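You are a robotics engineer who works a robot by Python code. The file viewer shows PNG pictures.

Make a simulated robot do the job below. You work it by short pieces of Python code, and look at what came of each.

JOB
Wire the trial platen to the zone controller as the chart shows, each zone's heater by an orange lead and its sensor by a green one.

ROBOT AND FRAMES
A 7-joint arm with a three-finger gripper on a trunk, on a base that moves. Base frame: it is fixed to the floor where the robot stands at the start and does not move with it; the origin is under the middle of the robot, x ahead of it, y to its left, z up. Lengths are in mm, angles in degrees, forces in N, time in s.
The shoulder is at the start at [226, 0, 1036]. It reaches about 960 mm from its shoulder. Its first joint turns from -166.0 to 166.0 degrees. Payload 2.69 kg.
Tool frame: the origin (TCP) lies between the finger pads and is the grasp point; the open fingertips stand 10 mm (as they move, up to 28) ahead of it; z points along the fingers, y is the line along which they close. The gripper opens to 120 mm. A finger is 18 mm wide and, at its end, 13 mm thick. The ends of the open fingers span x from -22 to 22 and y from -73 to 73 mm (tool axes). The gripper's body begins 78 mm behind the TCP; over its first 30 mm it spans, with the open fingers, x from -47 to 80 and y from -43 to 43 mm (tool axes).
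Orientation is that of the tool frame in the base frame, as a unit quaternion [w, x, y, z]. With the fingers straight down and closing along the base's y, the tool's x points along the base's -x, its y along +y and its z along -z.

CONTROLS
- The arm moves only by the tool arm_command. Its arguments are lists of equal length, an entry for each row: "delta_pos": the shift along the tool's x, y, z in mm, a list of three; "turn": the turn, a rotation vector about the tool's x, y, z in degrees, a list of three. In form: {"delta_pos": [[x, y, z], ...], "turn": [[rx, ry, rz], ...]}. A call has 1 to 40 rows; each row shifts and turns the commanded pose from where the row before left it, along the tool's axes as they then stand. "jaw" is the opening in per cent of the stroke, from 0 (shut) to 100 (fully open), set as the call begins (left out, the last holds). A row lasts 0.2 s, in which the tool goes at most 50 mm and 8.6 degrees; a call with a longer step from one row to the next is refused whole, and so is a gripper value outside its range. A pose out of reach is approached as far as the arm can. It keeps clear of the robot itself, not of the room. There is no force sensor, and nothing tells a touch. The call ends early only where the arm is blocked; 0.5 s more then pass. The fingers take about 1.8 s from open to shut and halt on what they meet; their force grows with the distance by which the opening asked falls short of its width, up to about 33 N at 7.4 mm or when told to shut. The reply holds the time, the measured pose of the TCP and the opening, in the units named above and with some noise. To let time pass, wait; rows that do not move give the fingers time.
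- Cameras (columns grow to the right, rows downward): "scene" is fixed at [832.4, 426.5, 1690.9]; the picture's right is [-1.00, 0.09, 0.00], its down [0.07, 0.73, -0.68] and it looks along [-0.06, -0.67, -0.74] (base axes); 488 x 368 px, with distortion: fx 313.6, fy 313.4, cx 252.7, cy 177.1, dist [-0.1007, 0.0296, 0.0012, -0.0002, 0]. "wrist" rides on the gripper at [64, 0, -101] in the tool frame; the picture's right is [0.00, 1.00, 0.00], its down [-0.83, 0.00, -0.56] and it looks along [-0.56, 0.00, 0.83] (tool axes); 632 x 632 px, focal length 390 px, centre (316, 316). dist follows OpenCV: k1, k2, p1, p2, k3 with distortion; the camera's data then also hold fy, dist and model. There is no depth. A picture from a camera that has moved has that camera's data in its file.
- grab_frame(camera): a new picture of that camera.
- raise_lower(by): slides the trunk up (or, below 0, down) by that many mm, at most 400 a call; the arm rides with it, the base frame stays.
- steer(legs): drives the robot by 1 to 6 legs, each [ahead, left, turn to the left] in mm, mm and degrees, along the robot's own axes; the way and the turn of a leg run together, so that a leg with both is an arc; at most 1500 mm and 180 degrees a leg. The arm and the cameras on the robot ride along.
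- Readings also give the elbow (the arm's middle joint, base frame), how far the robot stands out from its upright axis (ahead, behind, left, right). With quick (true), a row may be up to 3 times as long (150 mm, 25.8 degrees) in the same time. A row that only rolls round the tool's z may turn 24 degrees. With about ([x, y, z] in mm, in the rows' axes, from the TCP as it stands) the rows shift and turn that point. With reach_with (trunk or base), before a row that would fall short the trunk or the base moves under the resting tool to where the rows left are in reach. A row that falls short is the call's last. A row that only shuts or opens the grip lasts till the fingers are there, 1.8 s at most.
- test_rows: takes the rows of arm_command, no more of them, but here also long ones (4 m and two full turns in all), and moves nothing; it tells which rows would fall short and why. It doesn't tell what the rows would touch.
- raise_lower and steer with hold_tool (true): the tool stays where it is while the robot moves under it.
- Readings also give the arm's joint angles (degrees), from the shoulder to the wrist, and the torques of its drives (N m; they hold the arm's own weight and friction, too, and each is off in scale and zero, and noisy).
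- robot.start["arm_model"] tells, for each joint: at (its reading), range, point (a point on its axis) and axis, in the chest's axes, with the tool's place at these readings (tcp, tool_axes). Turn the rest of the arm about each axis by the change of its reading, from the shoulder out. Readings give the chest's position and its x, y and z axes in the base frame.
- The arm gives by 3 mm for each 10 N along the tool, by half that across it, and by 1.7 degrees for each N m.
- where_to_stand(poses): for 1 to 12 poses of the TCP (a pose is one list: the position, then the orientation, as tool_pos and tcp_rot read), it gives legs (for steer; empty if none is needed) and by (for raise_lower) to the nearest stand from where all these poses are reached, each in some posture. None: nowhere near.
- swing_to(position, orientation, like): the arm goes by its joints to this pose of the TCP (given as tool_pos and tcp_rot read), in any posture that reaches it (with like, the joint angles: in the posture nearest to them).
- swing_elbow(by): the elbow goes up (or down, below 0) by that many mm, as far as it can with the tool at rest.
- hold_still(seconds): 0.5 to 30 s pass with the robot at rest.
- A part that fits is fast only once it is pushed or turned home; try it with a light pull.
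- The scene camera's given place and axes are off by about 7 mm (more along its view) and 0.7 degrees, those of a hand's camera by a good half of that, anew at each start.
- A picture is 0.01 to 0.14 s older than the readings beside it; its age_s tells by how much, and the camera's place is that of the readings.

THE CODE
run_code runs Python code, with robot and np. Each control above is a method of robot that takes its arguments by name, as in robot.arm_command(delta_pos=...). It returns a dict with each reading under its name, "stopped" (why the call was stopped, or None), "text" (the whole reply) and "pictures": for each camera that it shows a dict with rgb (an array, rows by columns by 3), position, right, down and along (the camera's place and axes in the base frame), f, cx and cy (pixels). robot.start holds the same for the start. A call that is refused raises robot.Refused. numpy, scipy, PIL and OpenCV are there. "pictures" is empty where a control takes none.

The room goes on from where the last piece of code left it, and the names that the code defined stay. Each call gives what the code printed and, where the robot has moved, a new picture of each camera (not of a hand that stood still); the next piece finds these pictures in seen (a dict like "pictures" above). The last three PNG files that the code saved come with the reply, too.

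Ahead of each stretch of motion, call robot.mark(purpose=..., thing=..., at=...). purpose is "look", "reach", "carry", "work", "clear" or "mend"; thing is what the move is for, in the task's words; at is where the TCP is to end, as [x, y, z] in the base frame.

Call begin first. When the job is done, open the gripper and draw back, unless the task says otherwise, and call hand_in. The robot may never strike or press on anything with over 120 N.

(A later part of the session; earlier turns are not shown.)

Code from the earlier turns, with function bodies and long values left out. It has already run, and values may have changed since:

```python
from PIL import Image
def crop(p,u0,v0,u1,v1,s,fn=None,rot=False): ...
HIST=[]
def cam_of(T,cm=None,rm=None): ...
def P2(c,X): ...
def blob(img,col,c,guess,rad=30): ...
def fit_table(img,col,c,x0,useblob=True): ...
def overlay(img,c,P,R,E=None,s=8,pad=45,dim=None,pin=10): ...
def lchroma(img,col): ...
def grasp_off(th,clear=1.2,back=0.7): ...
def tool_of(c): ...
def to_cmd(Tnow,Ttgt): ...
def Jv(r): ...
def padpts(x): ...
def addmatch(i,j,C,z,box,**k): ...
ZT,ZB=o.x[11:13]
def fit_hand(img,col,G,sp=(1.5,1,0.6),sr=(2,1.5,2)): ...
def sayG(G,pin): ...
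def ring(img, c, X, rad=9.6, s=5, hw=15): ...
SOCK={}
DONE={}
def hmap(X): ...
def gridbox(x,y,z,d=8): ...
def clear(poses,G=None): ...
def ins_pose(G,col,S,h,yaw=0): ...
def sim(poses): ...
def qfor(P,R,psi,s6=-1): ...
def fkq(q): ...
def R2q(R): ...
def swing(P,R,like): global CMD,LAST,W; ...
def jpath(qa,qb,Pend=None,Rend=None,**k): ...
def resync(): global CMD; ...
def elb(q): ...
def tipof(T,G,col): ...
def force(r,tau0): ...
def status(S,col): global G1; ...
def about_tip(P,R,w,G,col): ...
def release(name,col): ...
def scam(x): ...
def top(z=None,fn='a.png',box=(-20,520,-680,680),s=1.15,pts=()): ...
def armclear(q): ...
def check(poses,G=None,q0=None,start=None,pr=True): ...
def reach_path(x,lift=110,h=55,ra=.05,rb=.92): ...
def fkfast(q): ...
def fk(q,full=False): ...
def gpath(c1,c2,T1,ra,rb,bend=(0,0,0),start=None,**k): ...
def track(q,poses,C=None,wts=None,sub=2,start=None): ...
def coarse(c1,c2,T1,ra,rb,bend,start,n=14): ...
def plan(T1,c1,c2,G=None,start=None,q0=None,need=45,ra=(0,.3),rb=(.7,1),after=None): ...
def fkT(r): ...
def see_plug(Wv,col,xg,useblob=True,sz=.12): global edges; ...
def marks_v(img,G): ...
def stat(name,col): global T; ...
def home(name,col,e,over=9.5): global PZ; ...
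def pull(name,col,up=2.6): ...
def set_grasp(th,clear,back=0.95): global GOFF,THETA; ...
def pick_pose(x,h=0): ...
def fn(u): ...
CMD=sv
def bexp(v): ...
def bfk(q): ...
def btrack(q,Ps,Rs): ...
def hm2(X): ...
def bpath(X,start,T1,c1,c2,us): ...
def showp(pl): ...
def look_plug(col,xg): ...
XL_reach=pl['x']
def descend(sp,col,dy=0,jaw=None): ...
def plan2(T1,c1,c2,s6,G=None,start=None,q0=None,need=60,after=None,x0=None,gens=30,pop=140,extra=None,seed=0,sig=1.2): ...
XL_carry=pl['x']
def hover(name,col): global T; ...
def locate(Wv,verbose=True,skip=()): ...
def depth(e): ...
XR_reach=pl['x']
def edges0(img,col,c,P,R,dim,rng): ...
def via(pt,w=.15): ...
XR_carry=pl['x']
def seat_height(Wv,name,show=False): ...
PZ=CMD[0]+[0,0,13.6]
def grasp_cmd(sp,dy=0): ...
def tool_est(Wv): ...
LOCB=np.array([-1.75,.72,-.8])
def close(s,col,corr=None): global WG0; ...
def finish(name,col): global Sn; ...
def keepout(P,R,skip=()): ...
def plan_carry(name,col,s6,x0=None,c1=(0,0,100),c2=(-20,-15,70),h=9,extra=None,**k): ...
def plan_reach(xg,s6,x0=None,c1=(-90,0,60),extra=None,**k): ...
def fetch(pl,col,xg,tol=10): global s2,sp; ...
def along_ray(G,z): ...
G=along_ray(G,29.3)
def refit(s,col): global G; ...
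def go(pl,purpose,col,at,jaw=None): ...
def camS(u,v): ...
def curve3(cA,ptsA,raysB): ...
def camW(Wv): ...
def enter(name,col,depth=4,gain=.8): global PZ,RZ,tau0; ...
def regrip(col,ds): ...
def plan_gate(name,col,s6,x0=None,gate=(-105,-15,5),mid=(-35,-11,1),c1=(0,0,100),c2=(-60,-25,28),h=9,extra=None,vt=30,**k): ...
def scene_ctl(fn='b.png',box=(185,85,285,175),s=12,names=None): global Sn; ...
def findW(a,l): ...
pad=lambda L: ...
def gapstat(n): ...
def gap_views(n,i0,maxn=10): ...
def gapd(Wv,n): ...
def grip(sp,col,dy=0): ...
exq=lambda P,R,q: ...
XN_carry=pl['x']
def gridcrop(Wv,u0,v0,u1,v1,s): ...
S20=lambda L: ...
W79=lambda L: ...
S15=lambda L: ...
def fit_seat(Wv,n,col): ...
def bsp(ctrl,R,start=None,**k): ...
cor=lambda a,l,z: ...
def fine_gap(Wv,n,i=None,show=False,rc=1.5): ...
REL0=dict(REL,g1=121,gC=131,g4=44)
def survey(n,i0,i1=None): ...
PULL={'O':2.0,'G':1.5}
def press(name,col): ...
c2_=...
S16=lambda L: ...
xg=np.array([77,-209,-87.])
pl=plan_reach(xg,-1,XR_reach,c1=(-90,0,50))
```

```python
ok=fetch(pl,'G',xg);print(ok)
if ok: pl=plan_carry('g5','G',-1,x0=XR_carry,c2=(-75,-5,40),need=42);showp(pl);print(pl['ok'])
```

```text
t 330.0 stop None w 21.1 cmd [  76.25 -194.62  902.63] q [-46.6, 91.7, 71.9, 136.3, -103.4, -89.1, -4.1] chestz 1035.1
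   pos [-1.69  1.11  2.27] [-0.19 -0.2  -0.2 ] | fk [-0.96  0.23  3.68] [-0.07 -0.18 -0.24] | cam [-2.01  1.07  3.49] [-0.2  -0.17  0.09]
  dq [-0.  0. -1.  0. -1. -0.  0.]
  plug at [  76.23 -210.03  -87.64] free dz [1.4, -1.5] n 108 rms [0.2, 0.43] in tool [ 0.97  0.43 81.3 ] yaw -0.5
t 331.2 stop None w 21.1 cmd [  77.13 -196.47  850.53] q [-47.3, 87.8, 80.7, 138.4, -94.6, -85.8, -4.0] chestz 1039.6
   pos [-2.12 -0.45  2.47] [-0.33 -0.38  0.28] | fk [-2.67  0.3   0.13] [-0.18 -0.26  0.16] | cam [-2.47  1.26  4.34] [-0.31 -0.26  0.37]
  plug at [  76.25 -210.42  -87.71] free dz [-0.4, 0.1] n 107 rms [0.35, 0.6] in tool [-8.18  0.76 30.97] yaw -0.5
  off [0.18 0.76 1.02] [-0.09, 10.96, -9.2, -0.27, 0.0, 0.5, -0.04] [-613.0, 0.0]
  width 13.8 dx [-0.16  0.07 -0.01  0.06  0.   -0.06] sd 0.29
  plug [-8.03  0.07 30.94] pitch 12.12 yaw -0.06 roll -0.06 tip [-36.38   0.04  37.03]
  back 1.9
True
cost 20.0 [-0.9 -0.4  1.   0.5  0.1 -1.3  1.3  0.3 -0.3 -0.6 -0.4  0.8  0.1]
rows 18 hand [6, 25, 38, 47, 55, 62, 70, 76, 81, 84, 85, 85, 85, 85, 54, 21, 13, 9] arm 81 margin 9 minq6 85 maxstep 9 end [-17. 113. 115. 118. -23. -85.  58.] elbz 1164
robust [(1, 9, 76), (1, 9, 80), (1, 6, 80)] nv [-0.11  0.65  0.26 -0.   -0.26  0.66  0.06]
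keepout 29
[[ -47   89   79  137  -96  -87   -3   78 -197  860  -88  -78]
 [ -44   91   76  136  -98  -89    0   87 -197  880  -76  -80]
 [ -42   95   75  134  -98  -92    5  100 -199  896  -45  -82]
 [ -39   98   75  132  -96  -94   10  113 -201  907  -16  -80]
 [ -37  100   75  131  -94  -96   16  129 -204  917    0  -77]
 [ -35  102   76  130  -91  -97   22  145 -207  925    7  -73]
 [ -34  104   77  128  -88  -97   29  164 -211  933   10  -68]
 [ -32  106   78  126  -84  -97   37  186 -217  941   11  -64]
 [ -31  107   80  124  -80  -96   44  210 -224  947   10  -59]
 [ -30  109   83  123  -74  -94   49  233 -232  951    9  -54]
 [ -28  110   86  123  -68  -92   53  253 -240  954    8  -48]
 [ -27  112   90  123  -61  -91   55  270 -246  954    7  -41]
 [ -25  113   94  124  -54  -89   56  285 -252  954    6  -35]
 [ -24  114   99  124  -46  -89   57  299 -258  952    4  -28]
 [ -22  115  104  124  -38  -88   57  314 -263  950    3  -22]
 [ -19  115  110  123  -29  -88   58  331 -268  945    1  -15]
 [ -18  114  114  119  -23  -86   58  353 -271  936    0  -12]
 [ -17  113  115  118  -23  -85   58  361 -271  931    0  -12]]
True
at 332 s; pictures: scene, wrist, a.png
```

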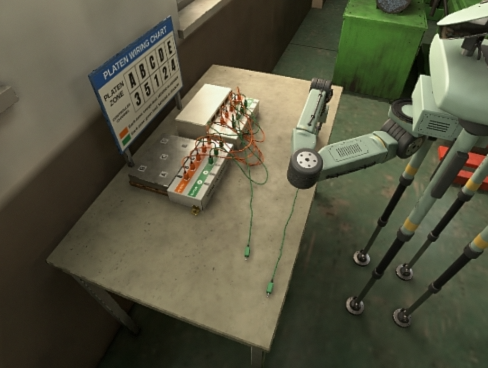

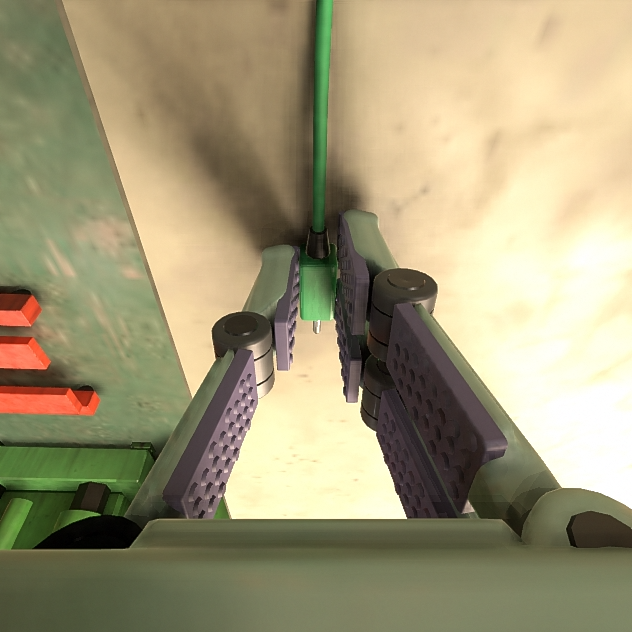

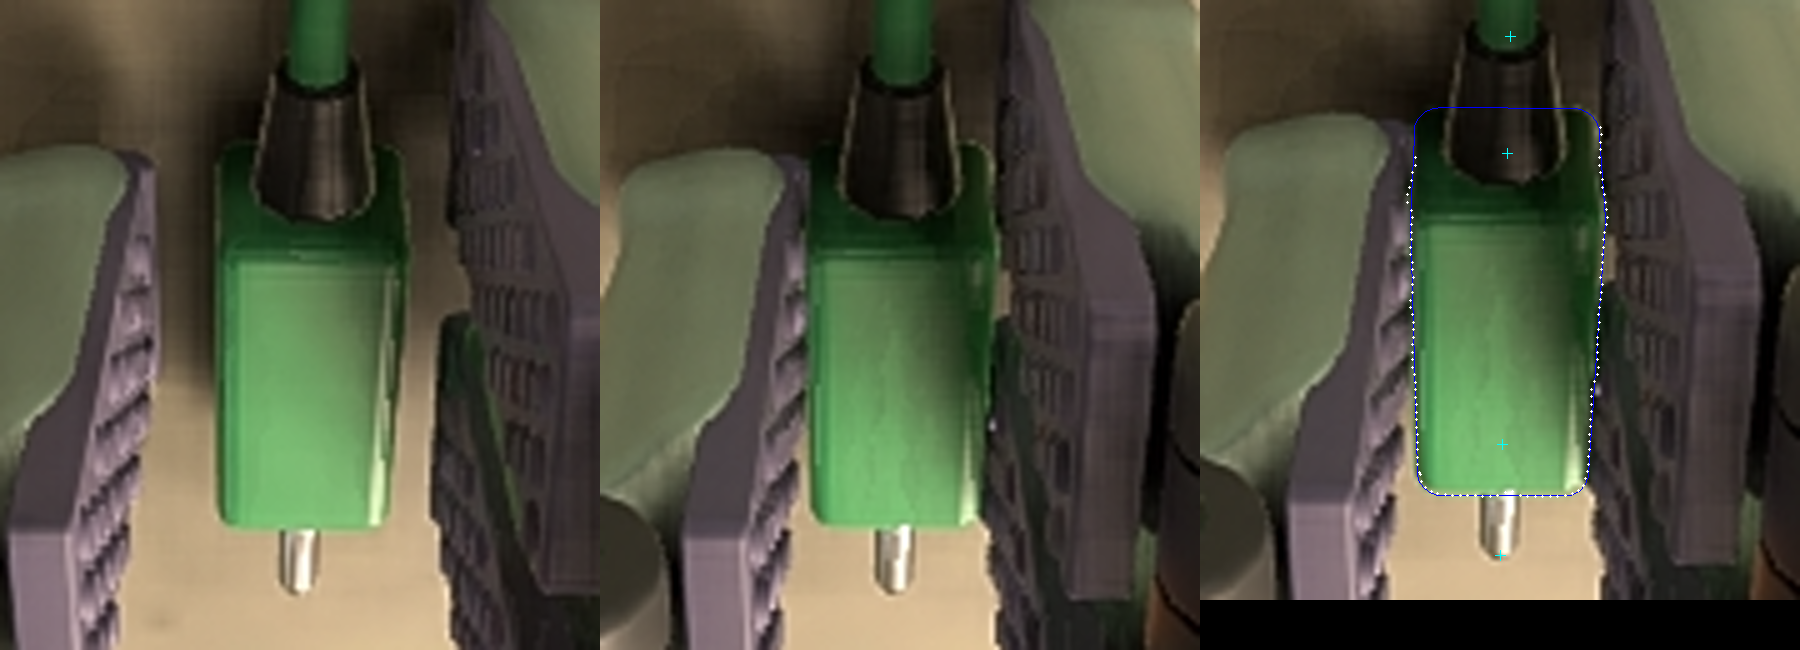

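```python
if go(pl,'carry','G',pl['T'][0]): e=hover('g5','G')
```

```text
t 336.3 stop None w 13.8 cmd [ 361.15 -270.79  931.33] q [-20.2, 108.2, 110.5, 118.2, -19.8, -87.2, 63.8] chestz 1037.2
   pos [-2.86  0.65  1.97] [0.07 0.08 0.04] | fk [-1.68  1.12  1.7 ] [ 0.02  0.1  -0.09] | cam [-1.82  1.51  3.44] [-0.21  0.03 -0.02]
  dq [-3. -5. -4.  0.  3. -2.  5.]
  locate [ 0.45 -0.4   0.37 -0.01 -0.01 -0.  ] [('g5', 84)] maxres 0.03
  tip-socket [-2.12  0.43 11.06] axis [-0. -0. -1.] slip px [-5.76  0.28]
at 336 s; pictures: scene, wrist, a.png
```

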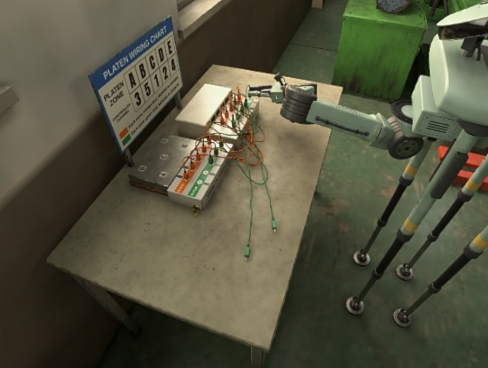

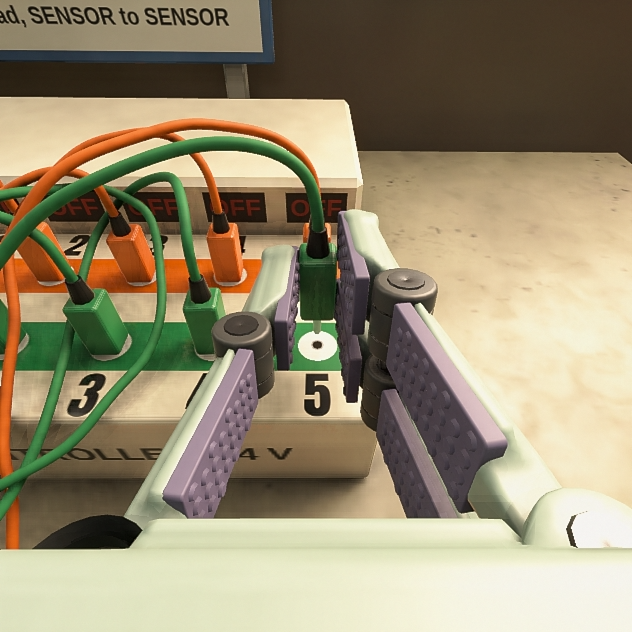

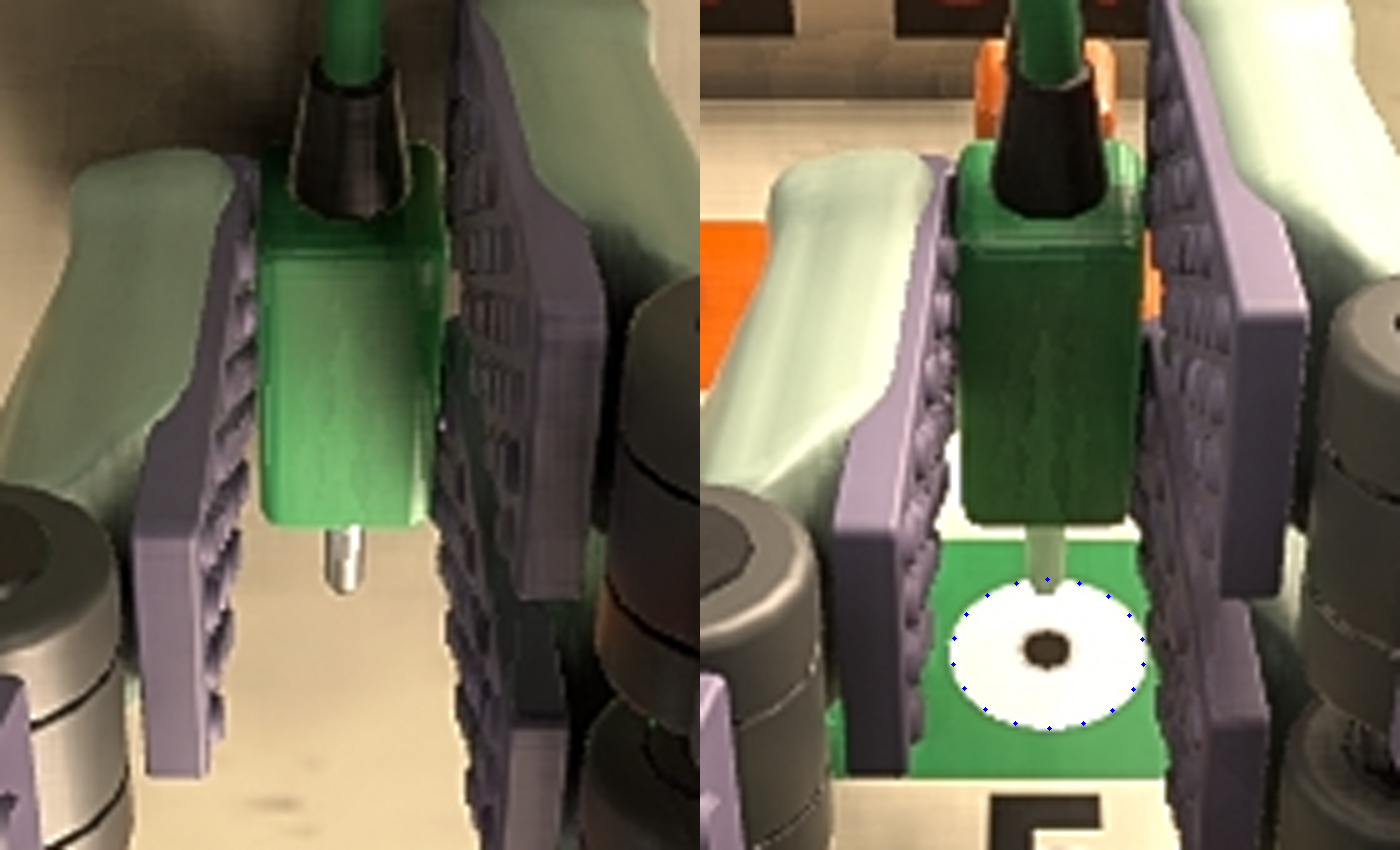

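```python
finish('g5','G')
if 'g5' in DONE:
    REL0['g5']=len(HIST)-1
    for n in ('g5','g4','g3','g2','g1','o3'):
        o=fine_gap(W,n);print(n,o and o[:4])
```

```text
tip-socket [ 0.14  0.2  -4.6 ] rings 0 F [1.   1.01 2.91] slip px [-5.76  0.08] axis [ 0. -0. -1.]
  tip-socket [  0.4    0.17 -14.12] rings 0 F [-1.27  2.3  19.27] slip px [-5.77  6.54] axis [ 0. -0. -1.]
  depth -13.78 gap 0.46 corner 1.75
  tip-socket [  0.16   0.13 -13.88] rings 0 F [ 1.66 -0.05 -1.05] slip px [-5.76  6.54] axis [-0. -0. -1.]
HOLDS depth -13.74
t 341.1 stop None w 21.1 cmd [ 307.8  -271.15  935.74] q [-19.9, 109.2, 109.1, 126.5, -21.7, -95.3, 61.3] chestz 1036.8
   pos [-1.55  2.57  1.36] [-0.19  0.19  0.29] | fk [-1.87  2.12  1.28] [-0.2   0.24  0.17] | cam [-2.76  3.14  2.25] [-0.39  0.22  0.27]
gap [-0.36 -0.63]
g5 (np.float64(0.6022044528125744), [0.5554347073010472, nan], array([26, 13,  0]), 0.200282458475412)
g4 (np.float64(1.0435053541586918), [1.0255691287289983, 1.2955292024845722], array([12, 13, 13]), 0.3476908552243678)
g3 (np.float64(0.5775573972578522), [0.5374399446971568, 0.6756933110863356], array([24, 13, 13]), 0.1641080095437894)
g2 (np.float64(0.7421732446703698), [0.7567665830126399, nan], array([22, 13,  1]), 0.21170234978548608)
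g1 None
o3 (np.float64(0.375611907047572), [0.27428985789385973, 0.7616444334546043], array([26, 13, 13]), 0.2954812633061249)
at 341 s; pictures: scene, wrist, a.png, c.png, b.png
```

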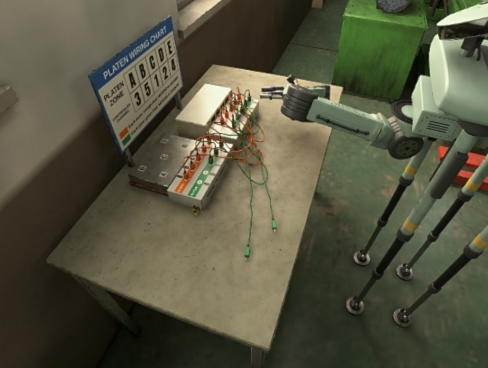

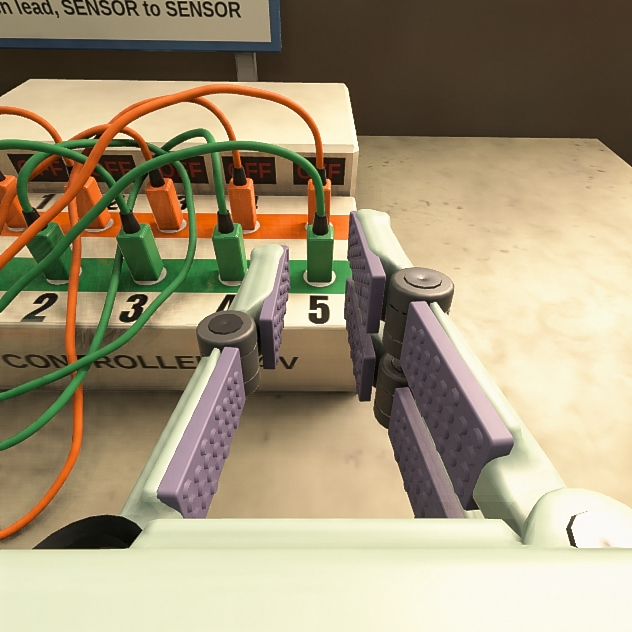

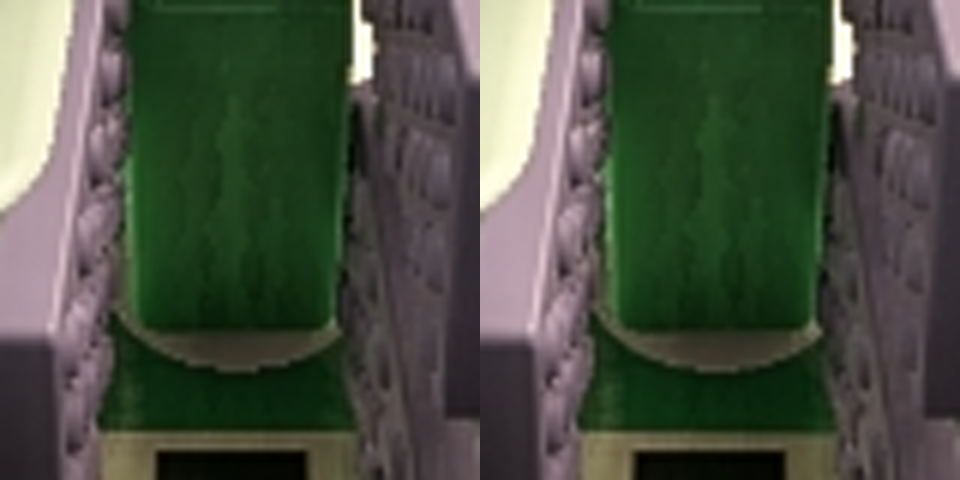

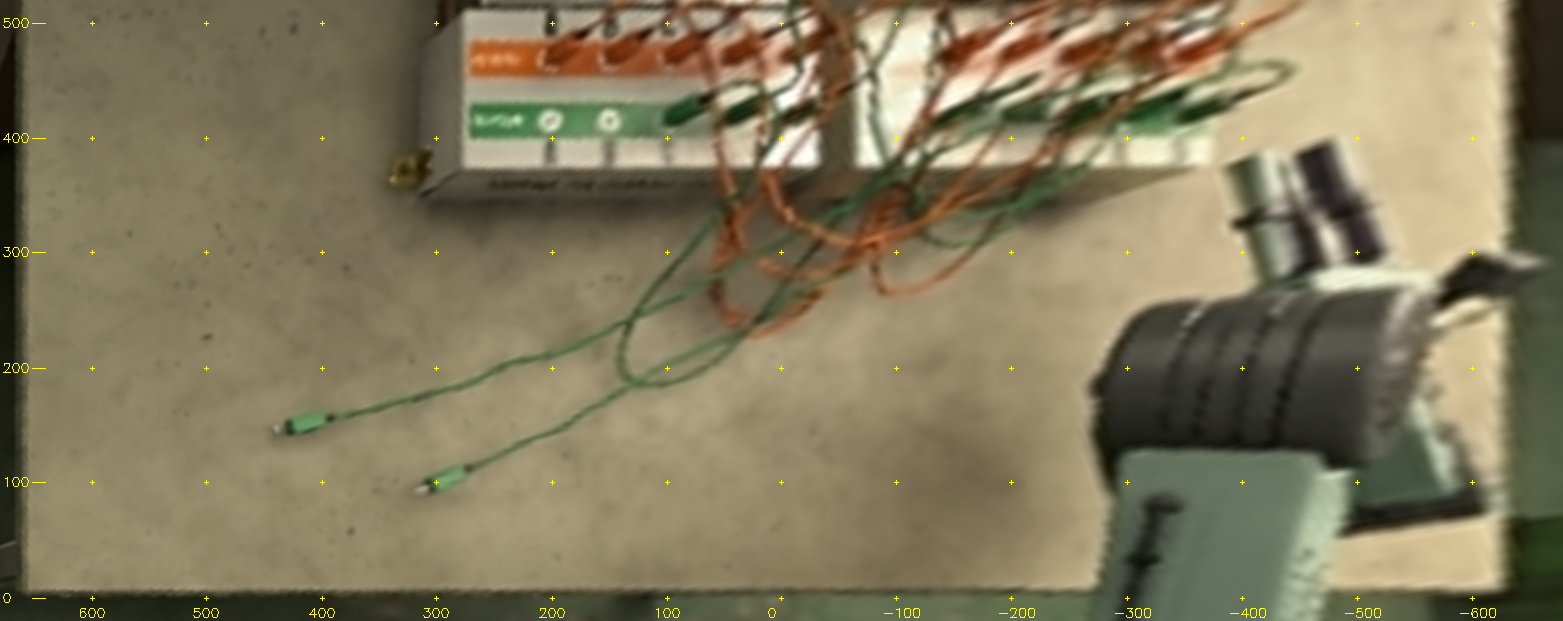

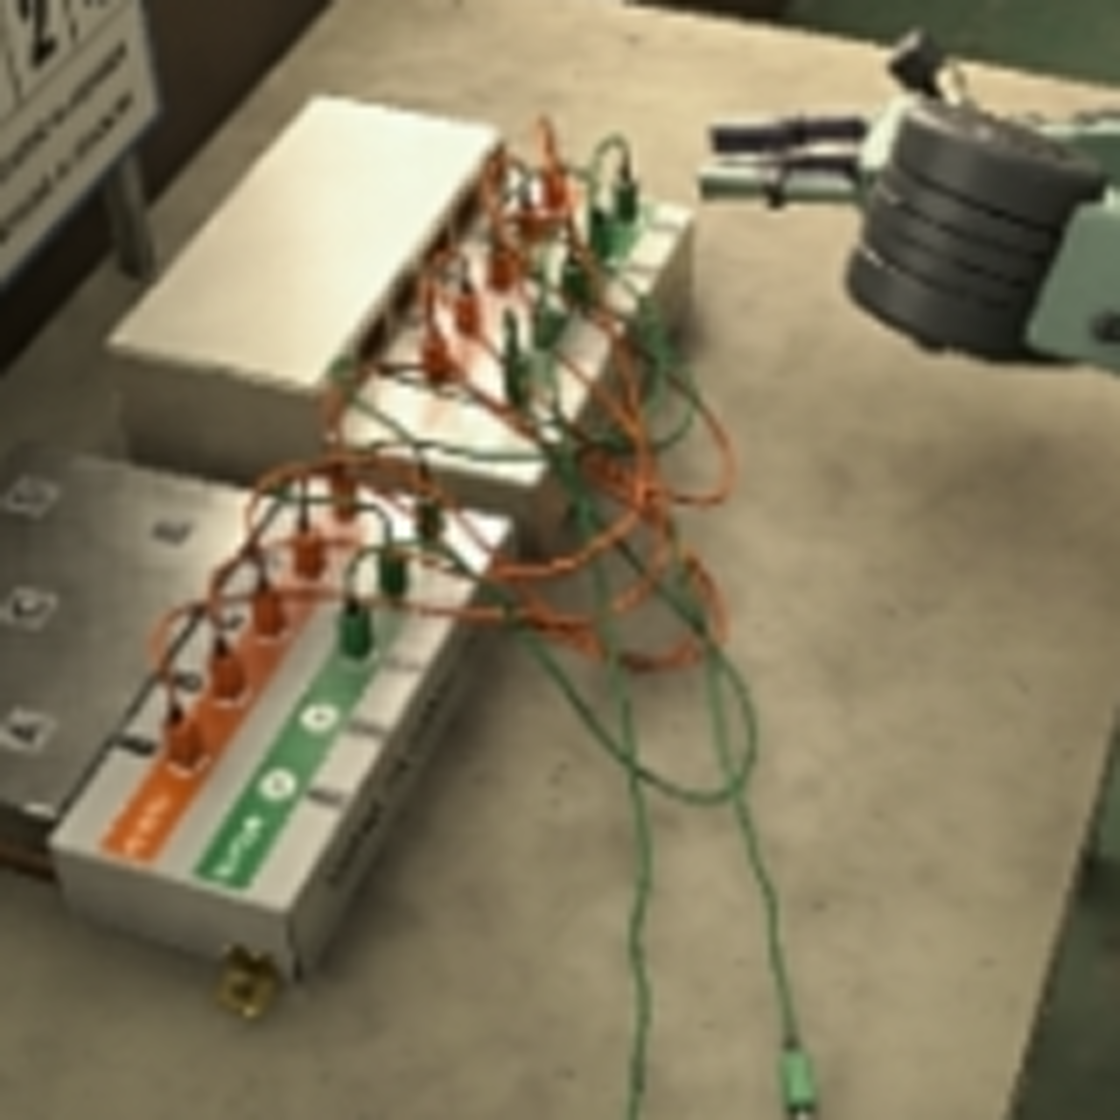

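```python
set_grasp(12,2.3,2.0);xg=np.array([104,291,113.5])
exq=lambda P,R,q:.3*np.clip(q[:,:,1].max(1)-112,0,None)+.2*np.clip(P[:,6:,0].max(1)-292,0,None)
c_=[plan_reach(xg,1,x0_,c1=(-55,10,50),gens=34,pop=150,seed=sd,extra=exq) for x0_,sd in((XL_reach,1),(c2_[0]['x'],2))]
for p_ in c_: showp(p_);print(p_['ok'])
```

```text
grasp 12 [-8.36  0.   29.95]
cost 36.3 [-1.1 -0.3  2.2 -2.7  1.  -1.7  1.6 -2.3 -0.8 -2.  -2.4  1.8 -0.3]
rows 27 hand [93, 97, 100, 101, 101, 101, 99, 97, 96, 93, 95, 103, 111, 120, 128, 125, 120, 115, 110, 106, 102, 99, 95, 88, 77, 61, 52] arm 47 margin 9 minq6 4 maxstep 18 end [-96. 112.  89. 114.  79.  90.  49.] elbz 1172
robust [(1, 0, 76), (1, 4, 65), (1, 8, 31)] nv [ 0.21  0.57  0.37 -0.   -0.36  0.22 -0.56]
cost 36.3 [-1.3 -0.6  2.2 -2.   1.5 -1.9  1.6 -2.3 -0.7 -2.3 -2.2  1.8 -0.5]
rows 27 hand [93, 98, 101, 103, 104, 104, 103, 102, 101, 98, 100, 109, 119, 129, 137, 135, 129, 123, 118, 113, 108, 103, 98, 90, 77, 61, 52] arm 44 margin 9 minq6 7 maxstep 18 end [-96. 112.  89. 114.  78.  89.  49.] elbz 1173
robust [(1, 0, 76), (1, 4, 63), (1, 7, 28)] nv [ 0.21  0.57  0.37 -0.   -0.36  0.22 -0.56]
[[ -21  110  109  128  -21  -95   61  302 -269  942   -1  -12]
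 [ -26  110  107  131  -18  -90   59  297 -264  949   -6  -12]
 [ -33  111  106  135  -11  -81   56  293 -256  956  -14  -11]
 [ -40  110  106  137   -4  -70   53  290 -248  962  -21   -9]
 [ -48  108  105  138    4  -58   50  287 -238  967  -29   -8]
 [ -55  104  104  137   13  -45   46  285 -227  971  -36   -6]
 [ -62   99  102  135   21  -30   42  282 -215  975  -44   -4]
 [ -68   91   99  132   28  -14   39  278 -200  979  -51   -2]
 [ -72   81   95  127   32    4   38  274 -182  983  -59    0]
 [ -74   75   91  122   30   21   40  269 -161  986  -67    1]
 [ -75   73   87  116   26   36   41  262 -135  989  -74    1]
 [ -75   74   85  109   23   50   41  253 -103  990  -82    0]
 [ -74   77   84  103   20   64   40  242  -67  990  -89   -4]
 [ -74   81   83   97   20   75   40  231  -30  989  -95   -9]
 [ -74   85   83   92   21   85   40  219    6  987 -100  -16]
 [ -74   89   84   89   23   92   41  208   38  983 -105  -23]
 [ -75   93   84   87   27   98   42  197   68  979 -108  -30]
 [ -76   97   85   87   31  101   44  186   95  975 -112  -38]
 [ -77  100   85   87   36  104   46  176  121  970 -116  -46]
 [ -79  103   85   89   41  104   48  167  145  965 -119  -53]
 [ -81  105   86   92   47  104   50  158  167  960 -124  -61]
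 [ -83  108   86   96   53  102   51  149  190  954 -132  -68]
 [ -86  110   86  100   59  100   51  140  211  947 -145  -75]
 [ -90  111   86  105   65   97   51  130  233  939 -176  -81]
 [ -93  113   87  111   72   93   50  120  256  927  132  -80]
 [ -96  113   88  114   78   90   49  111  275  911  113  -78]
 [ -96  112   89  114   79   90   49  110  278  903  113  -78]]
True
[[ -21  110  109  128  -21  -94   61  303 -269  941   -1  -12]
 [ -26  111  107  131  -18  -89   59  297 -263  949   -7  -12]
 [ -33  111  106  135  -11  -79   57  294 -255  957  -14  -11]
 [ -41  110  105  137   -4  -68   54  291 -246  963  -22   -9]
 [ -49  109  105  138    4  -56   51  288 -236  968  -30   -8]
 [ -56  105  104  137   13  -43   48  286 -225  973  -37   -6]
 [ -63   99  102  135   21  -28   44  283 -213  978  -45   -4]
 [ -68   90   98  131   28  -11   42  280 -198  983  -53   -2]
 [ -72   81   94  126   31    7   42  276 -182  987  -60    0]
 [ -73   74   89  120   30   23   44  271 -161  991  -68    1]
 [ -73   72   86  114   26   39   45  265 -136  995  -76    2]
 [ -73   73   83  107   22   53   46  257 -105  998  -84    0]
 [ -72   77   82  100   20   66   45  247  -69  999  -91   -3]
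 [ -72   81   82   95   20   77   44  235  -31  998  -97   -9]
 [ -72   85   82   90   21   87   44  224    4  996 -102  -15]
 [ -73   89   83   87   23   94   44  212   36  992 -106  -23]
 [ -73   93   83   86   27   99   45  201   66  988 -109  -30]
 [ -74   97   84   85   31  102   47  191   94  983 -112  -38]
 [ -76  100   84   86   36  105   49  181  120  978 -116  -46]
 [ -78  103   85   88   41  105   50  171  144  972 -120  -53]
 [ -80  105   85   91   47  104   52  161  168  966 -125  -61]
 [ -83  108   85   95   53  103   52  151  190  958 -132  -68]
 [ -86  110   86  100   58  100   52  141  211  951 -145  -75]
 [ -89  112   86  105   65   97   52  131  233  941 -176  -81]
 [ -93  113   87  110   72   93   50  120  256  928  133  -81]
 [ -96  113   89  114   77   90   49  111  275  911  114  -78]
 [ -96  112   89  114   78   89   49  110  278  903  113  -78]]
True
at 341 s; pictures: none, as the robot has not moved
```

```python
exq=lambda P,R,q:.3*np.clip(q[:,:,1].max(1)-116,0,None)+.2*np.clip(P[:,6:,0].max(1)-300,0,None)+.2*np.clip(84-q[:,:,1].min(1),0,None)
c3_=[plan_reach(xg,1,x0_,c1=(-55,10,50),gens=36,pop=150,seed=sd,extra=exq) for x0_,sd in((XL_reach,3),(c_[0]['x'],4))]
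for p_ in c3_: showp(p_);print(p_['ok'])
```

```text
cost 34.8 [-0.8  0.3  3.7 -2.3  0.2 -1.9  1.5 -1.2 -1.6 -1.9 -3.5  1.8  2.1]
rows 27 hand [93, 96, 96, 95, 92, 91, 92, 96, 102, 106, 110, 116, 117, 113, 109, 106, 102, 99, 97, 95, 93, 91, 89, 84, 76, 61, 52] arm 71 margin 10 minq6 3 maxstep 14 end [-96. 113.  90. 114.  78.  88.  49.] elbz 1180
robust [(1, -2, 71), (1, 2, 71), (1, 7, 71)] nv [ 0.21  0.57  0.37 -0.   -0.36  0.22 -0.56]
cost 34.5 [-1.1 -0.4  3.4 -3.2  0.6 -1.3  1.7 -1.2 -1.5 -2.  -3.5  1.5  2.1]
rows 27 hand [93, 97, 98, 99, 96, 94, 92, 97, 102, 108, 113, 118, 120, 115, 110, 106, 102, 98, 95, 93, 91, 89, 86, 81, 73, 61, 52] arm 72 margin 10 minq6 5 maxstep 14 end [-96. 113.  90. 114.  78.  88.  49.] elbz 1180
robust [(1, -2, 71), (1, 2, 71), (1, 6, 71)] nv [ 0.21  0.57  0.37 -0.   -0.36  0.22 -0.56]
[[ -21  110  109  128  -21  -95   61  303 -269  942   -1  -12]
 [ -25  111  109  131  -15  -90   60  299 -262  949   -6  -10]
 [ -32  112  111  135   -5  -82   57  299 -251  955  -14   -7]
 [ -40  112  112  137    6  -72   53  299 -237  960  -21   -4]
 [ -48  111  112  137   18  -60   47  299 -218  964  -29   -2]
 [ -58  108  111  136   29  -47   38  299 -193  968  -35   -1]
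 [ -66  104  107  134   37  -32   29  296 -164  972  -40   -2]
 [ -74   99  103  132   41  -18   21  292 -135  974  -44   -4]
 [ -80   94   98  130   42   -3   15  287 -107  975  -48   -6]
 [ -84   90   94  127   40   10   12  280  -79  975  -51   -9]
 [ -87   88   91  123   35   23   11  272  -49  975  -56  -12]
 [ -89   88   89  118   30   36   10  261  -15  974  -61  -15]
 [ -89   89   88  111   27   51   10  246   23  972  -68  -19]
 [ -89   91   87  104   25   64   12  231   60  970  -75  -23]
 [ -88   94   87   98   26   74   15  217   90  967  -81  -29]
 [ -86   97   87   94   28   82   18  205  115  964  -87  -35]
 [ -85   99   88   91   32   88   22  194  137  961  -92  -41]
 [ -85  101   88   90   35   93   26  184  156  959  -97  -47]
 [ -84  104   88   90   40   96   31  175  173  955 -102  -53]
 [ -85  106   88   91   44   97   35  166  189  952 -108  -60]
 [ -86  108   88   93   49   98   38  157  204  949 -115  -66]
 [ -87  110   88   96   54   97   42  148  218  945 -126  -72]
 [ -88  111   88  100   60   96   44  140  232  940 -143  -78]
 [ -91  113   88  105   65   94   47  131  246  934  179  -82]
 [ -93  114   88  110   72   91   48  121  261  926  131  -81]
 [ -96  114   89  114   77   89   49  111  276  912  113  -78]
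 [ -96  113   90  114   78   88   49  110  278  903  113  -78]]
True
[[ -20  110  109  128  -21  -95   61  302 -269  942   -1  -12]
 [ -25  111  109  131  -16  -90   60  299 -264  950   -6  -10]
 [ -31  112  110  135   -7  -82   57  297 -256  957  -14   -7]
 [ -38  112  111  136    4  -73   54  297 -245  962  -21   -4]
 [ -46  111  112  137   15  -62   49  297 -232  967  -28   -2]
 [ -54  108  111  136   27  -50   41  295 -212  972  -35    0]
 [ -63  104  108  134   37  -36   32  292 -186  977  -41    1]
 [ -71   99  104  133   43  -22   23  287 -156  980  -45   -1]
 [ -78   94   99  132   45   -9   16  281 -127  981  -48   -3]
 [ -83   89   95  130   43    5   12  273  -98  981  -51   -6]
 [ -87   87   91  127   39   18   10  264  -65  981  -54  -10]
 [ -90   87   88  122   34   32    9  252  -29  979  -59  -14]
 [ -91   88   87  116   30   45    9  238    9  976  -65  -18]
 [ -91   91   86  110   29   58   11  223   46  973  -71  -24]
 [ -91   94   86  104   29   69   14  210   77  969  -77  -30]
 [ -89   96   86  100   31   77   17  199  102  965  -82  -36]
 [ -88   99   86   97   33   83   21  189  125  962  -87  -42]
 [ -88  101   86   95   37   88   25  179  145  958  -92  -48]
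 [ -87  104   87   95   41   92   29  170  163  954  -98  -54]
 [ -87  106   87   95   45   94   33  162  180  951 -103  -61]
 [ -87  108   87   97   49   95   37  154  196  946 -110  -67]
 [ -88  109   87   99   54   95   40  146  212  942 -120  -73]
 [ -90  111   87  102   60   95   43  138  227  937 -139  -79]
 [ -91  113   88  106   65   93   46  130  243  932 -178  -83]
 [ -93  114   88  111   72   91   48  120  259  923  131  -81]
 [ -96  114   89  114   77   89   49  112  275  911  113  -78]
 [ -96  113   90  114   78   88   49  110  278  903  113  -78]]
True
at 341 s; pictures: none, as the robot has not moved
```

```python
pl=c3_[1];ok=fetch(pl,'G',xg);print(ok)
```

```text
t 346.9 stop None w 21.1 cmd [109.74 277.79 902.63] q [-95.8, 109.4, 87.4, 113.6, 80.0, 92.6, 48.9] chestz 1035.9
   pos [-1.    1.33  2.07] [-0.18  0.05 -0.13] | fk [-0.21  0.74  2.49] [-0.18  0.16 -0.01] | cam [-0.92  0.7   2.07] [-0.07  0.14  0.28]
  dq [-0. -4. -3. -0.  2.  4. -0.]
  plug at [103.7  292.45 113.93] free dz [-1.1, -3.0] n 109 rms [0.14, 0.67] in tool [ 1.85 -0.69 80.53] yaw 0.4
t 348.0 stop None w 21.1 cmd [110.03 278.52 851.03] q [-95.1, 106.0, 93.0, 115.4, 85.4, 88.6, 46.3] chestz 1035.9
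   pos [-0.48  0.76  0.97] [-0.29 -0.16  0.16] | fk [-0.56  0.65  1.89] [-0.27 -0.07  0.1 ] | cam [-2.07  1.05  1.41] [-0.18 -0.1   0.39]
  plug at [103.43 291.57 113.91] free dz [-2.0, -2.3] n 131 rms [0.13, 0.47] in tool [-7.46  0.29 30.41] yaw -0.2
  off [0.9  0.29 0.46] [-0.07, 14.4, -10.45, -1.38, 0.11, 0.33, -0.05] [-613.0, 0.0]
  plug at [103.76 291.05 113.93] free dz [-0.3, -0.6] n 129 rms [0.15, 0.61] in tool [-8.63  0.17 29.87] yaw -0.2
  width 13.9 dx [ 0.87 -0.14  0.09  0.2  -0.   -0.18] sd 0.16
  plug [-9.5  -0.14 29.96] pitch 11.72 yaw -0.18 roll -0.20 tip [-37.9   -0.23  35.85]
  back 3.1
True
at 349 s; pictures: scene, wrist, a.png
```

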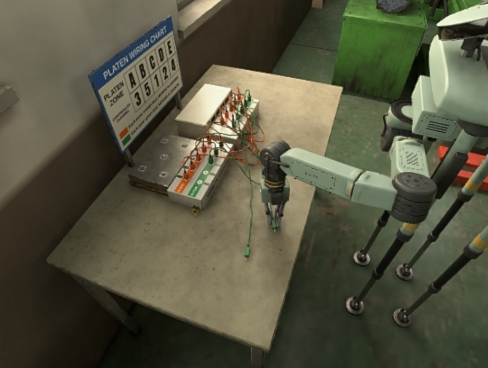

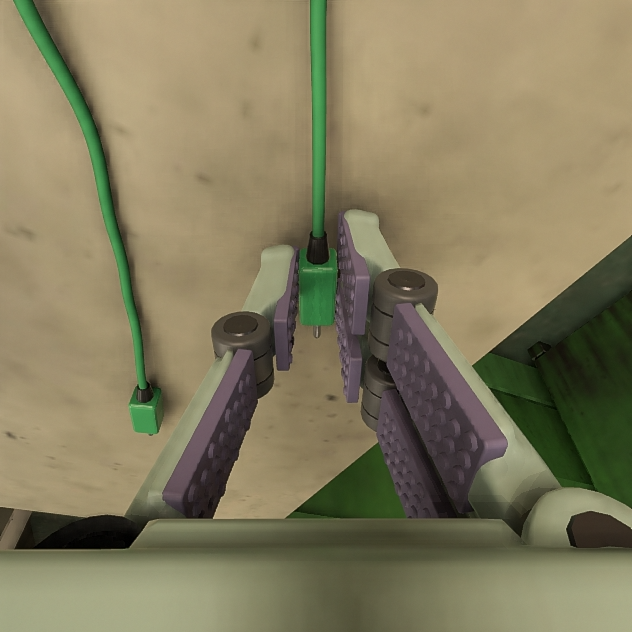

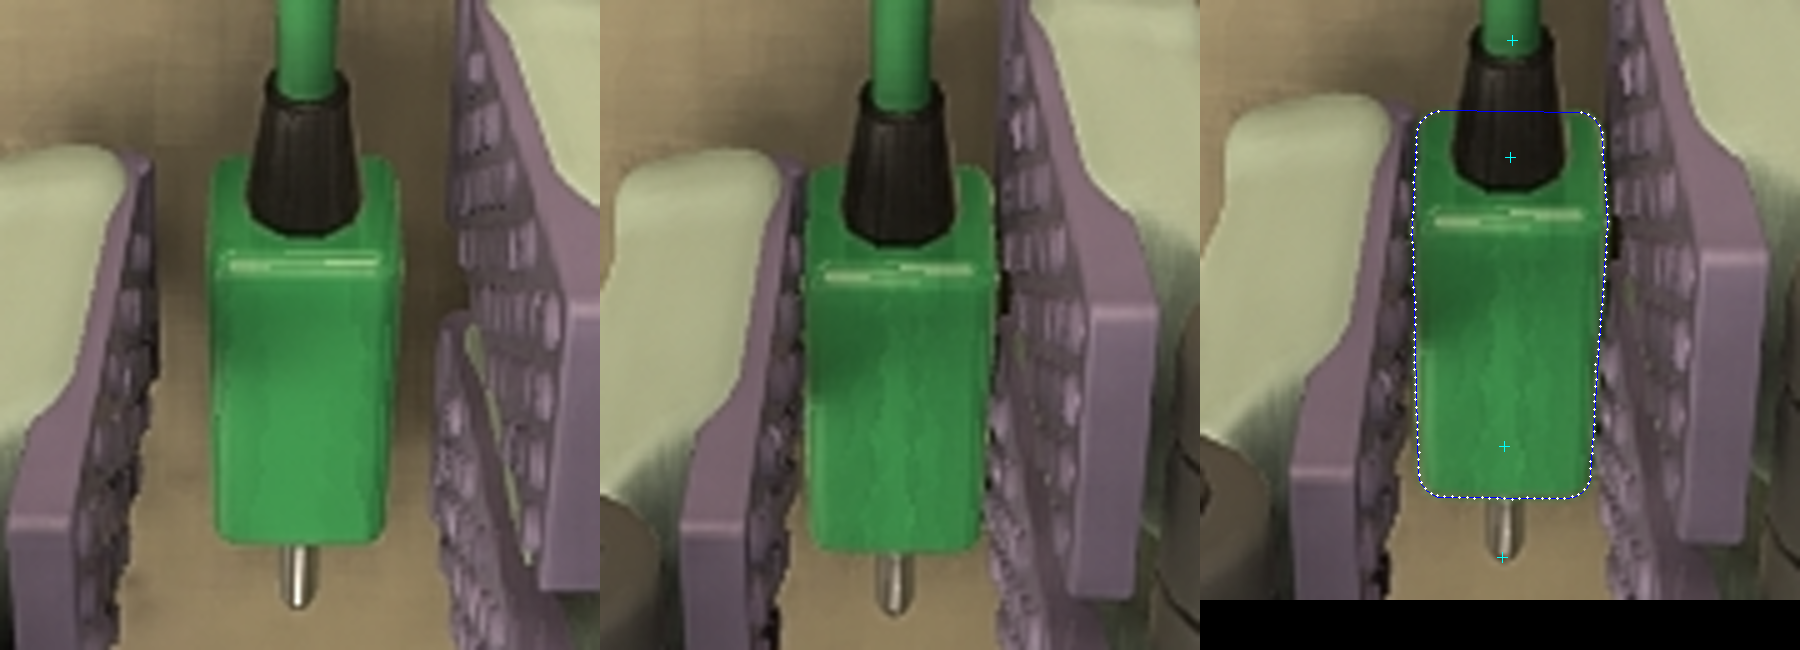

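```python
exs=lambda P,R,q:.1*np.clip(np.linalg.norm(P[:,8:]-[388,-270,ZB+60],axis=2).max(1)-600,0,None)
c_=[plan_carry('gB','G',-1,x0=x0_,c2=(-60,15,50),gens=34,extra=exs,need=45) for x0_ in (XL_carry,XN_carry)]
pl=min(c_,key=lambda p:len(p['path'])+(0 if p['ok'] else 99));showp(pl);print(pl['ok'])
print([int(np.linalg.norm(p[0]+p[1]@(G[0]-27*G[1][:,0])-[388,-270,ZB+42])) for p in [CMD]+pl['path']])
```

```text
cost 30.2 [-0.8 -1.2 -0.1 -0.5  3.  -1.7  1.6 -2.6  0.3 -1.3 -1.9 -1.7 -0.1]
rows 27 hand [7, 23, 37, 48, 59, 67, 76, 85, 95, 105, 115, 126, 137, 136, 126, 106, 92, 84, 82, 84, 91, 100, 110, 54, 34, 15, 9] arm 55 margin 12 minq6 1 maxstep 13 end [-86. 111. 113. 119.  21. -31.  50.] elbz 1154
robust [(1, 5, 45), (1, 8, 50), (1, 12, 60)] nv [ 0.03  0.59  0.38  0.   -0.38 -0.59  0.05]
keepout 27
cost 30.2 [-1.  -0.8 -0.2 -0.4  3.  -1.8  1.7 -2.5  0.3 -1.3 -2.  -1.7 -0. ]
rows 27 hand [7, 23, 37, 48, 59, 68, 76, 85, 95, 105, 116, 127, 137, 135, 122, 103, 89, 81, 79, 82, 90, 100, 109, 54, 34, 15, 9] arm 55 margin 12 minq6 0 maxstep 13 end [-86. 111. 113. 119.  21. -31.  51.] elbz 1153
robust [(1, 5, 45), (1, 8, 50), (1, 12, 60)] nv [ 0.03  0.59  0.38  0.   -0.38 -0.59  0.05]
keepout 27
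[[ -95  106   92  115   84   89   47  111  277  860  114  -78]
 [ -96  106   89  112   79   90   52  113  276  879  125  -83]
 [ -97  104   86  108   73   92   58  117  273  896 -142  -87]
 [ -97  102   84  103   67   94   63  122  270  910 -100  -80]
 [ -96   99   82   98   62   96   67  126  268  923  -93  -72]
 [ -95   97   80   94   57   98   69  131  265  934  -90  -64]
 [ -95   95   79   89   52  100   71  136  262  945  -88  -57]
 [ -94   92   78   85   47  102   71  141  259  955  -86  -49]
 [ -93   90   77   82   42  103   71  147  256  964  -85  -41]
 [ -92   87   76   79   37  103   69  154  253  974  -83  -33]
 [ -92   84   76   78   33  101   67  161  250  982  -81  -25]
 [ -93   81   75   78   29   99   65  168  247  991  -78  -18]
 [ -94   78   74   79   25   94   62  176  243  998  -74  -11]
 [ -95   75   74   82   23   89   60  185  239 1005  -70   -5]
 [ -97   72   74   86   21   81   58  195  235 1011  -65    1]
 [-100   69   74   91   21   72   55  206  231 1015  -58    5]
 [-103   66   76   97   22   62   54  218  227 1018  -51    8]
 [-105   64   77  103   24   51   52  231  223 1019  -43   10]
 [-107   64   80  108   27   39   50  245  219 1017  -35   10]
 [-109   65   83  114   31   27   49  259  215 1013  -27    9]
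 [-109   70   87  118   35   14   46  274  211 1007  -20    7]
 [-108   79   92  121   37    1   44  289  208  998  -15    3]
 [-104   90   98  123   35  -11   43  304  204  987  -10   -1]
 [ -99  101  103  124   30  -21   45  319  202  974   -5   -5]
 [ -93  110  108  123   24  -28   48  336  198  957   -2  -10]
 [ -87  112  112  121   21  -31   50  355  195  938    0  -12]
 [ -86  111  113  119   21  -31   50  361  193  932    0  -12]]
True
[610, 608, 600, 591, 583, 575, 568, 562, 556, 551, 546, 542, 538, 534, 531, 527, 524, 520, 515, 510, 505, 498, 492, 485, 478, 471, 465, 463]
at 349 s; pictures: none, as the robot has not moved
```

```python
if go(pl,'carry','G',pl['T'][0]): e=hover('gB','G')
```

```text
t 355.2 stop None w 13.9 cmd [361.34 193.13 932.38] q [-86.6, 109.5, 111.3, 119.6, 18.5, -30.1, 53.8] chestz 1036.4
   pos [-0.37 -0.61  2.82] [-0.29 -0.02 -0.01] | fk [-0.47 -0.45  2.39] [-0.25 -0.02 -0.04] | cam [-0.2   1.02  5.1 ] [-0.52 -0.04 -0.1 ]
  dq [-1. -2. -2.  0. -2.  1.  3.]
  locate [-0.32  0.21 -1.83 -0.    0.01 -0.  ] [('gA', 52), ('gB', 84)] maxres 0.29
  tip-socket [-1.16 -0.45  9.94] axis [ 0.   -0.01 -1.  ] slip px [-0.52 -2.05]
at 355 s; pictures: scene, wrist, a.png
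```

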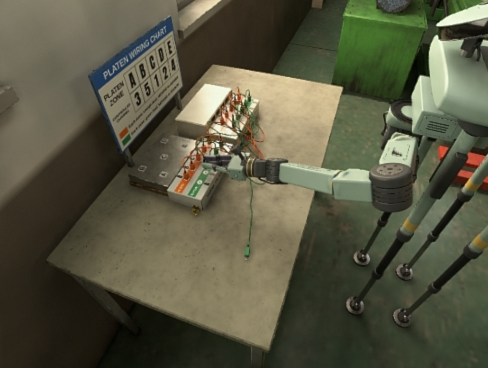

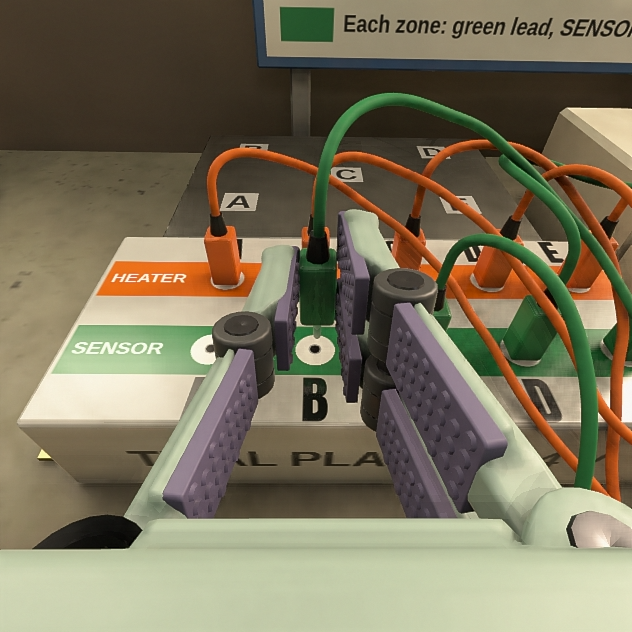

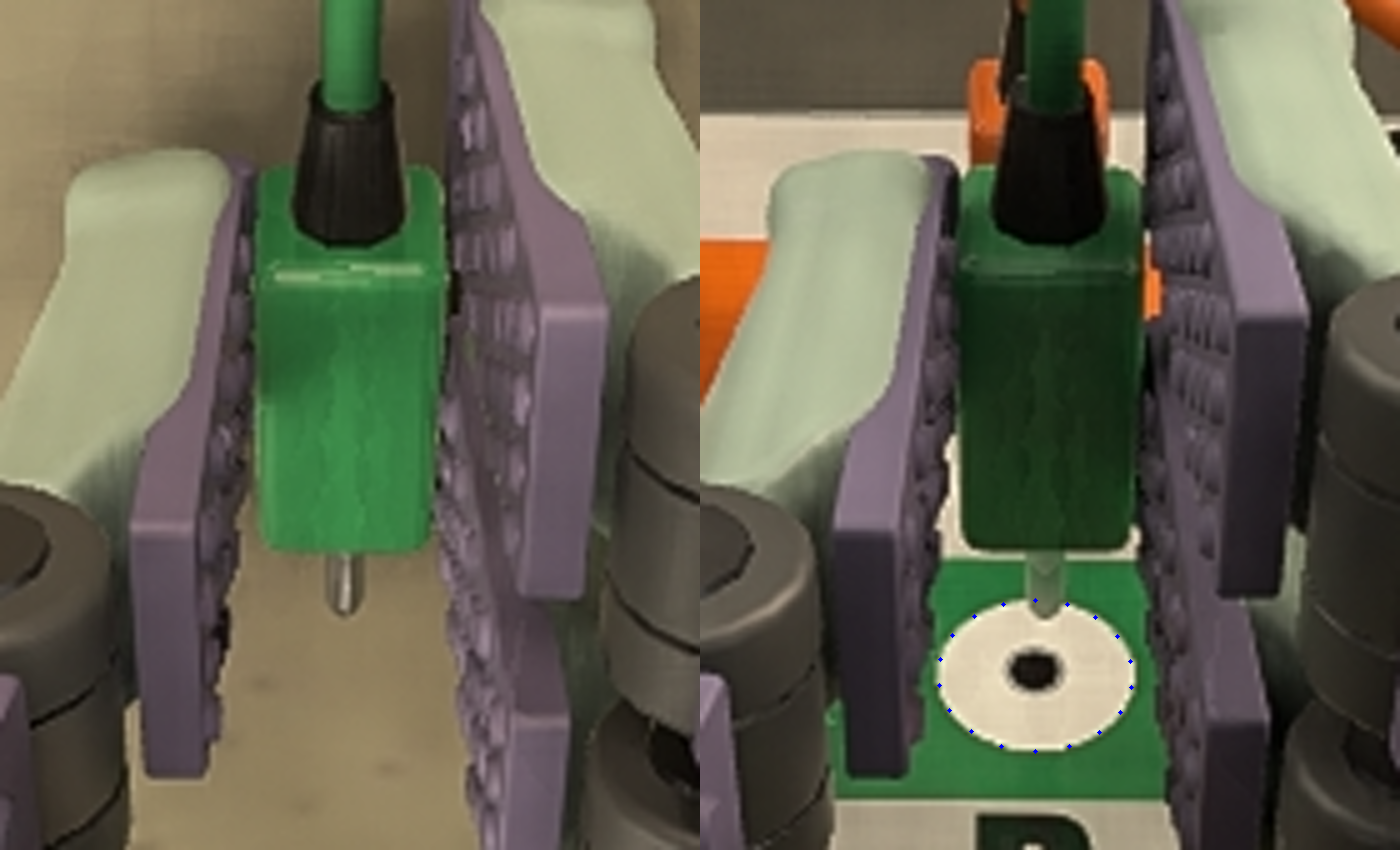

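```python
T1_,ob=locate(W,True,skip=('gA',));print(tipof(T1_,G,'G')-SOCK['gB'])
c=cam_of(T1_)
for n in('oA','gD','oD','gA'):
    k=ring(W['rgb'],c,SOCK[n],rad=9.12);print(n,k and (np.round(k[0]-SOCK[n],2),round(k[1],2),k[2]))
```

```text
locate [-1.11  0.28 -0.85  0.    0.02  0.  ] [('gB', 84)] maxres 0.05
[-1.96 -0.38 10.92]
oA (array([0.45, 0.52, 0.  ]), np.float64(9.23), np.int64(38))
gD (array([ 0.07, -0.65,  0.  ]), np.float64(9.17), np.int64(32))
oD (array([ 0.46, -0.58,  0.  ]), np.float64(9.19), np.int64(43))
gA (array([-0.01,  0.67,  0.  ]), np.float64(9.0), np.int64(53))
at 355 s; pictures: none, as the robot has not moved
```

```python
PULL['G']=1.8
finish('gB','G')
if 'gB' in DONE:
    REL0['gB']=len(HIST)-1
    for n in ('gB','oA','gD','gE','oD'):
        o=fine_gap(W,n);print(n,o and o[:4])
```

```text
tip-socket [-1.06  0.3  -1.08] rings 2 F [1.16 0.26 2.8 ] slip px [-0.59 -2.08] axis [ 0.  0. -1.]
NOT ENTERED
at 356 s; pictures: scene, wrist
```

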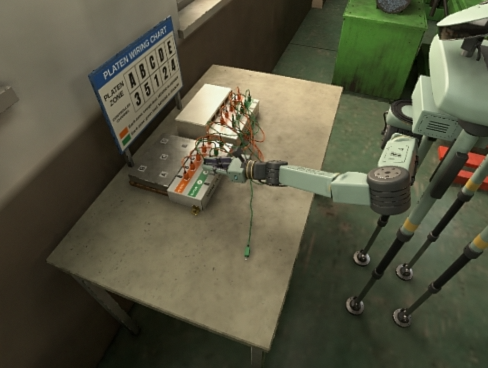

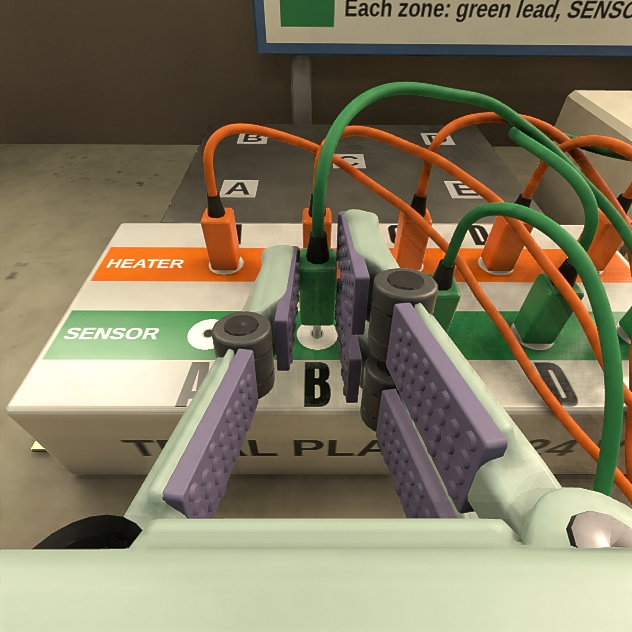

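```python
prev=[h[2] for h in HIST if h[2] is not None and abs(h[1][0][2]-917)<3 and abs(h[1][0][0]-363)<3 and h[0]['gripper_width']<15]
Image.fromarray(np.hstack([crop(w_,292,305,342,355,9) for w_ in prev[-4:]])).save('a.png');print(len(prev))
T1_,ob=locate(W,True);print(tipof(T1_,G,'G')-SOCK['gB'],tipof(tool_est(W),G,'G')+LOCB-SOCK['gB'],CMD[0],PZ)
c=cam_of(T1_)
for n in('oA','gD','oD','gA','gB'):
    k=ring(W['rgb'],c,SOCK[n],rad=9.12);print(n,k and (np.round(k[0]-SOCK[n],2),round(k[1],2),k[2]))
```

```text
9
  locate [-0.57  0.31 -0.61 -0.    0.01  0.01] [('gA', 57), ('gB', 58)] maxres 0.08
[-1.06  0.3  -1.08] [-0.48 -0.01 -0.47] [362.27 193.29 918.44] [362.27 193.29 922.44]
oA (array([0.17, 0.01, 0.  ]), np.float64(9.13), np.int64(38))
gD (array([-0.17,  0.19,  0.  ]), np.float64(9.08), np.int64(34))
oD (array([-0.05,  0.09,  0.  ]), np.float64(9.13), np.int64(39))
gA (array([0.09, 0.03, 0.  ]), np.float64(9.07), np.int64(57))
gB (array([-0.01, -0.04,  0.  ]), np.float64(9.06), np.int64(58))
at 356 s; pictures: a.png
```

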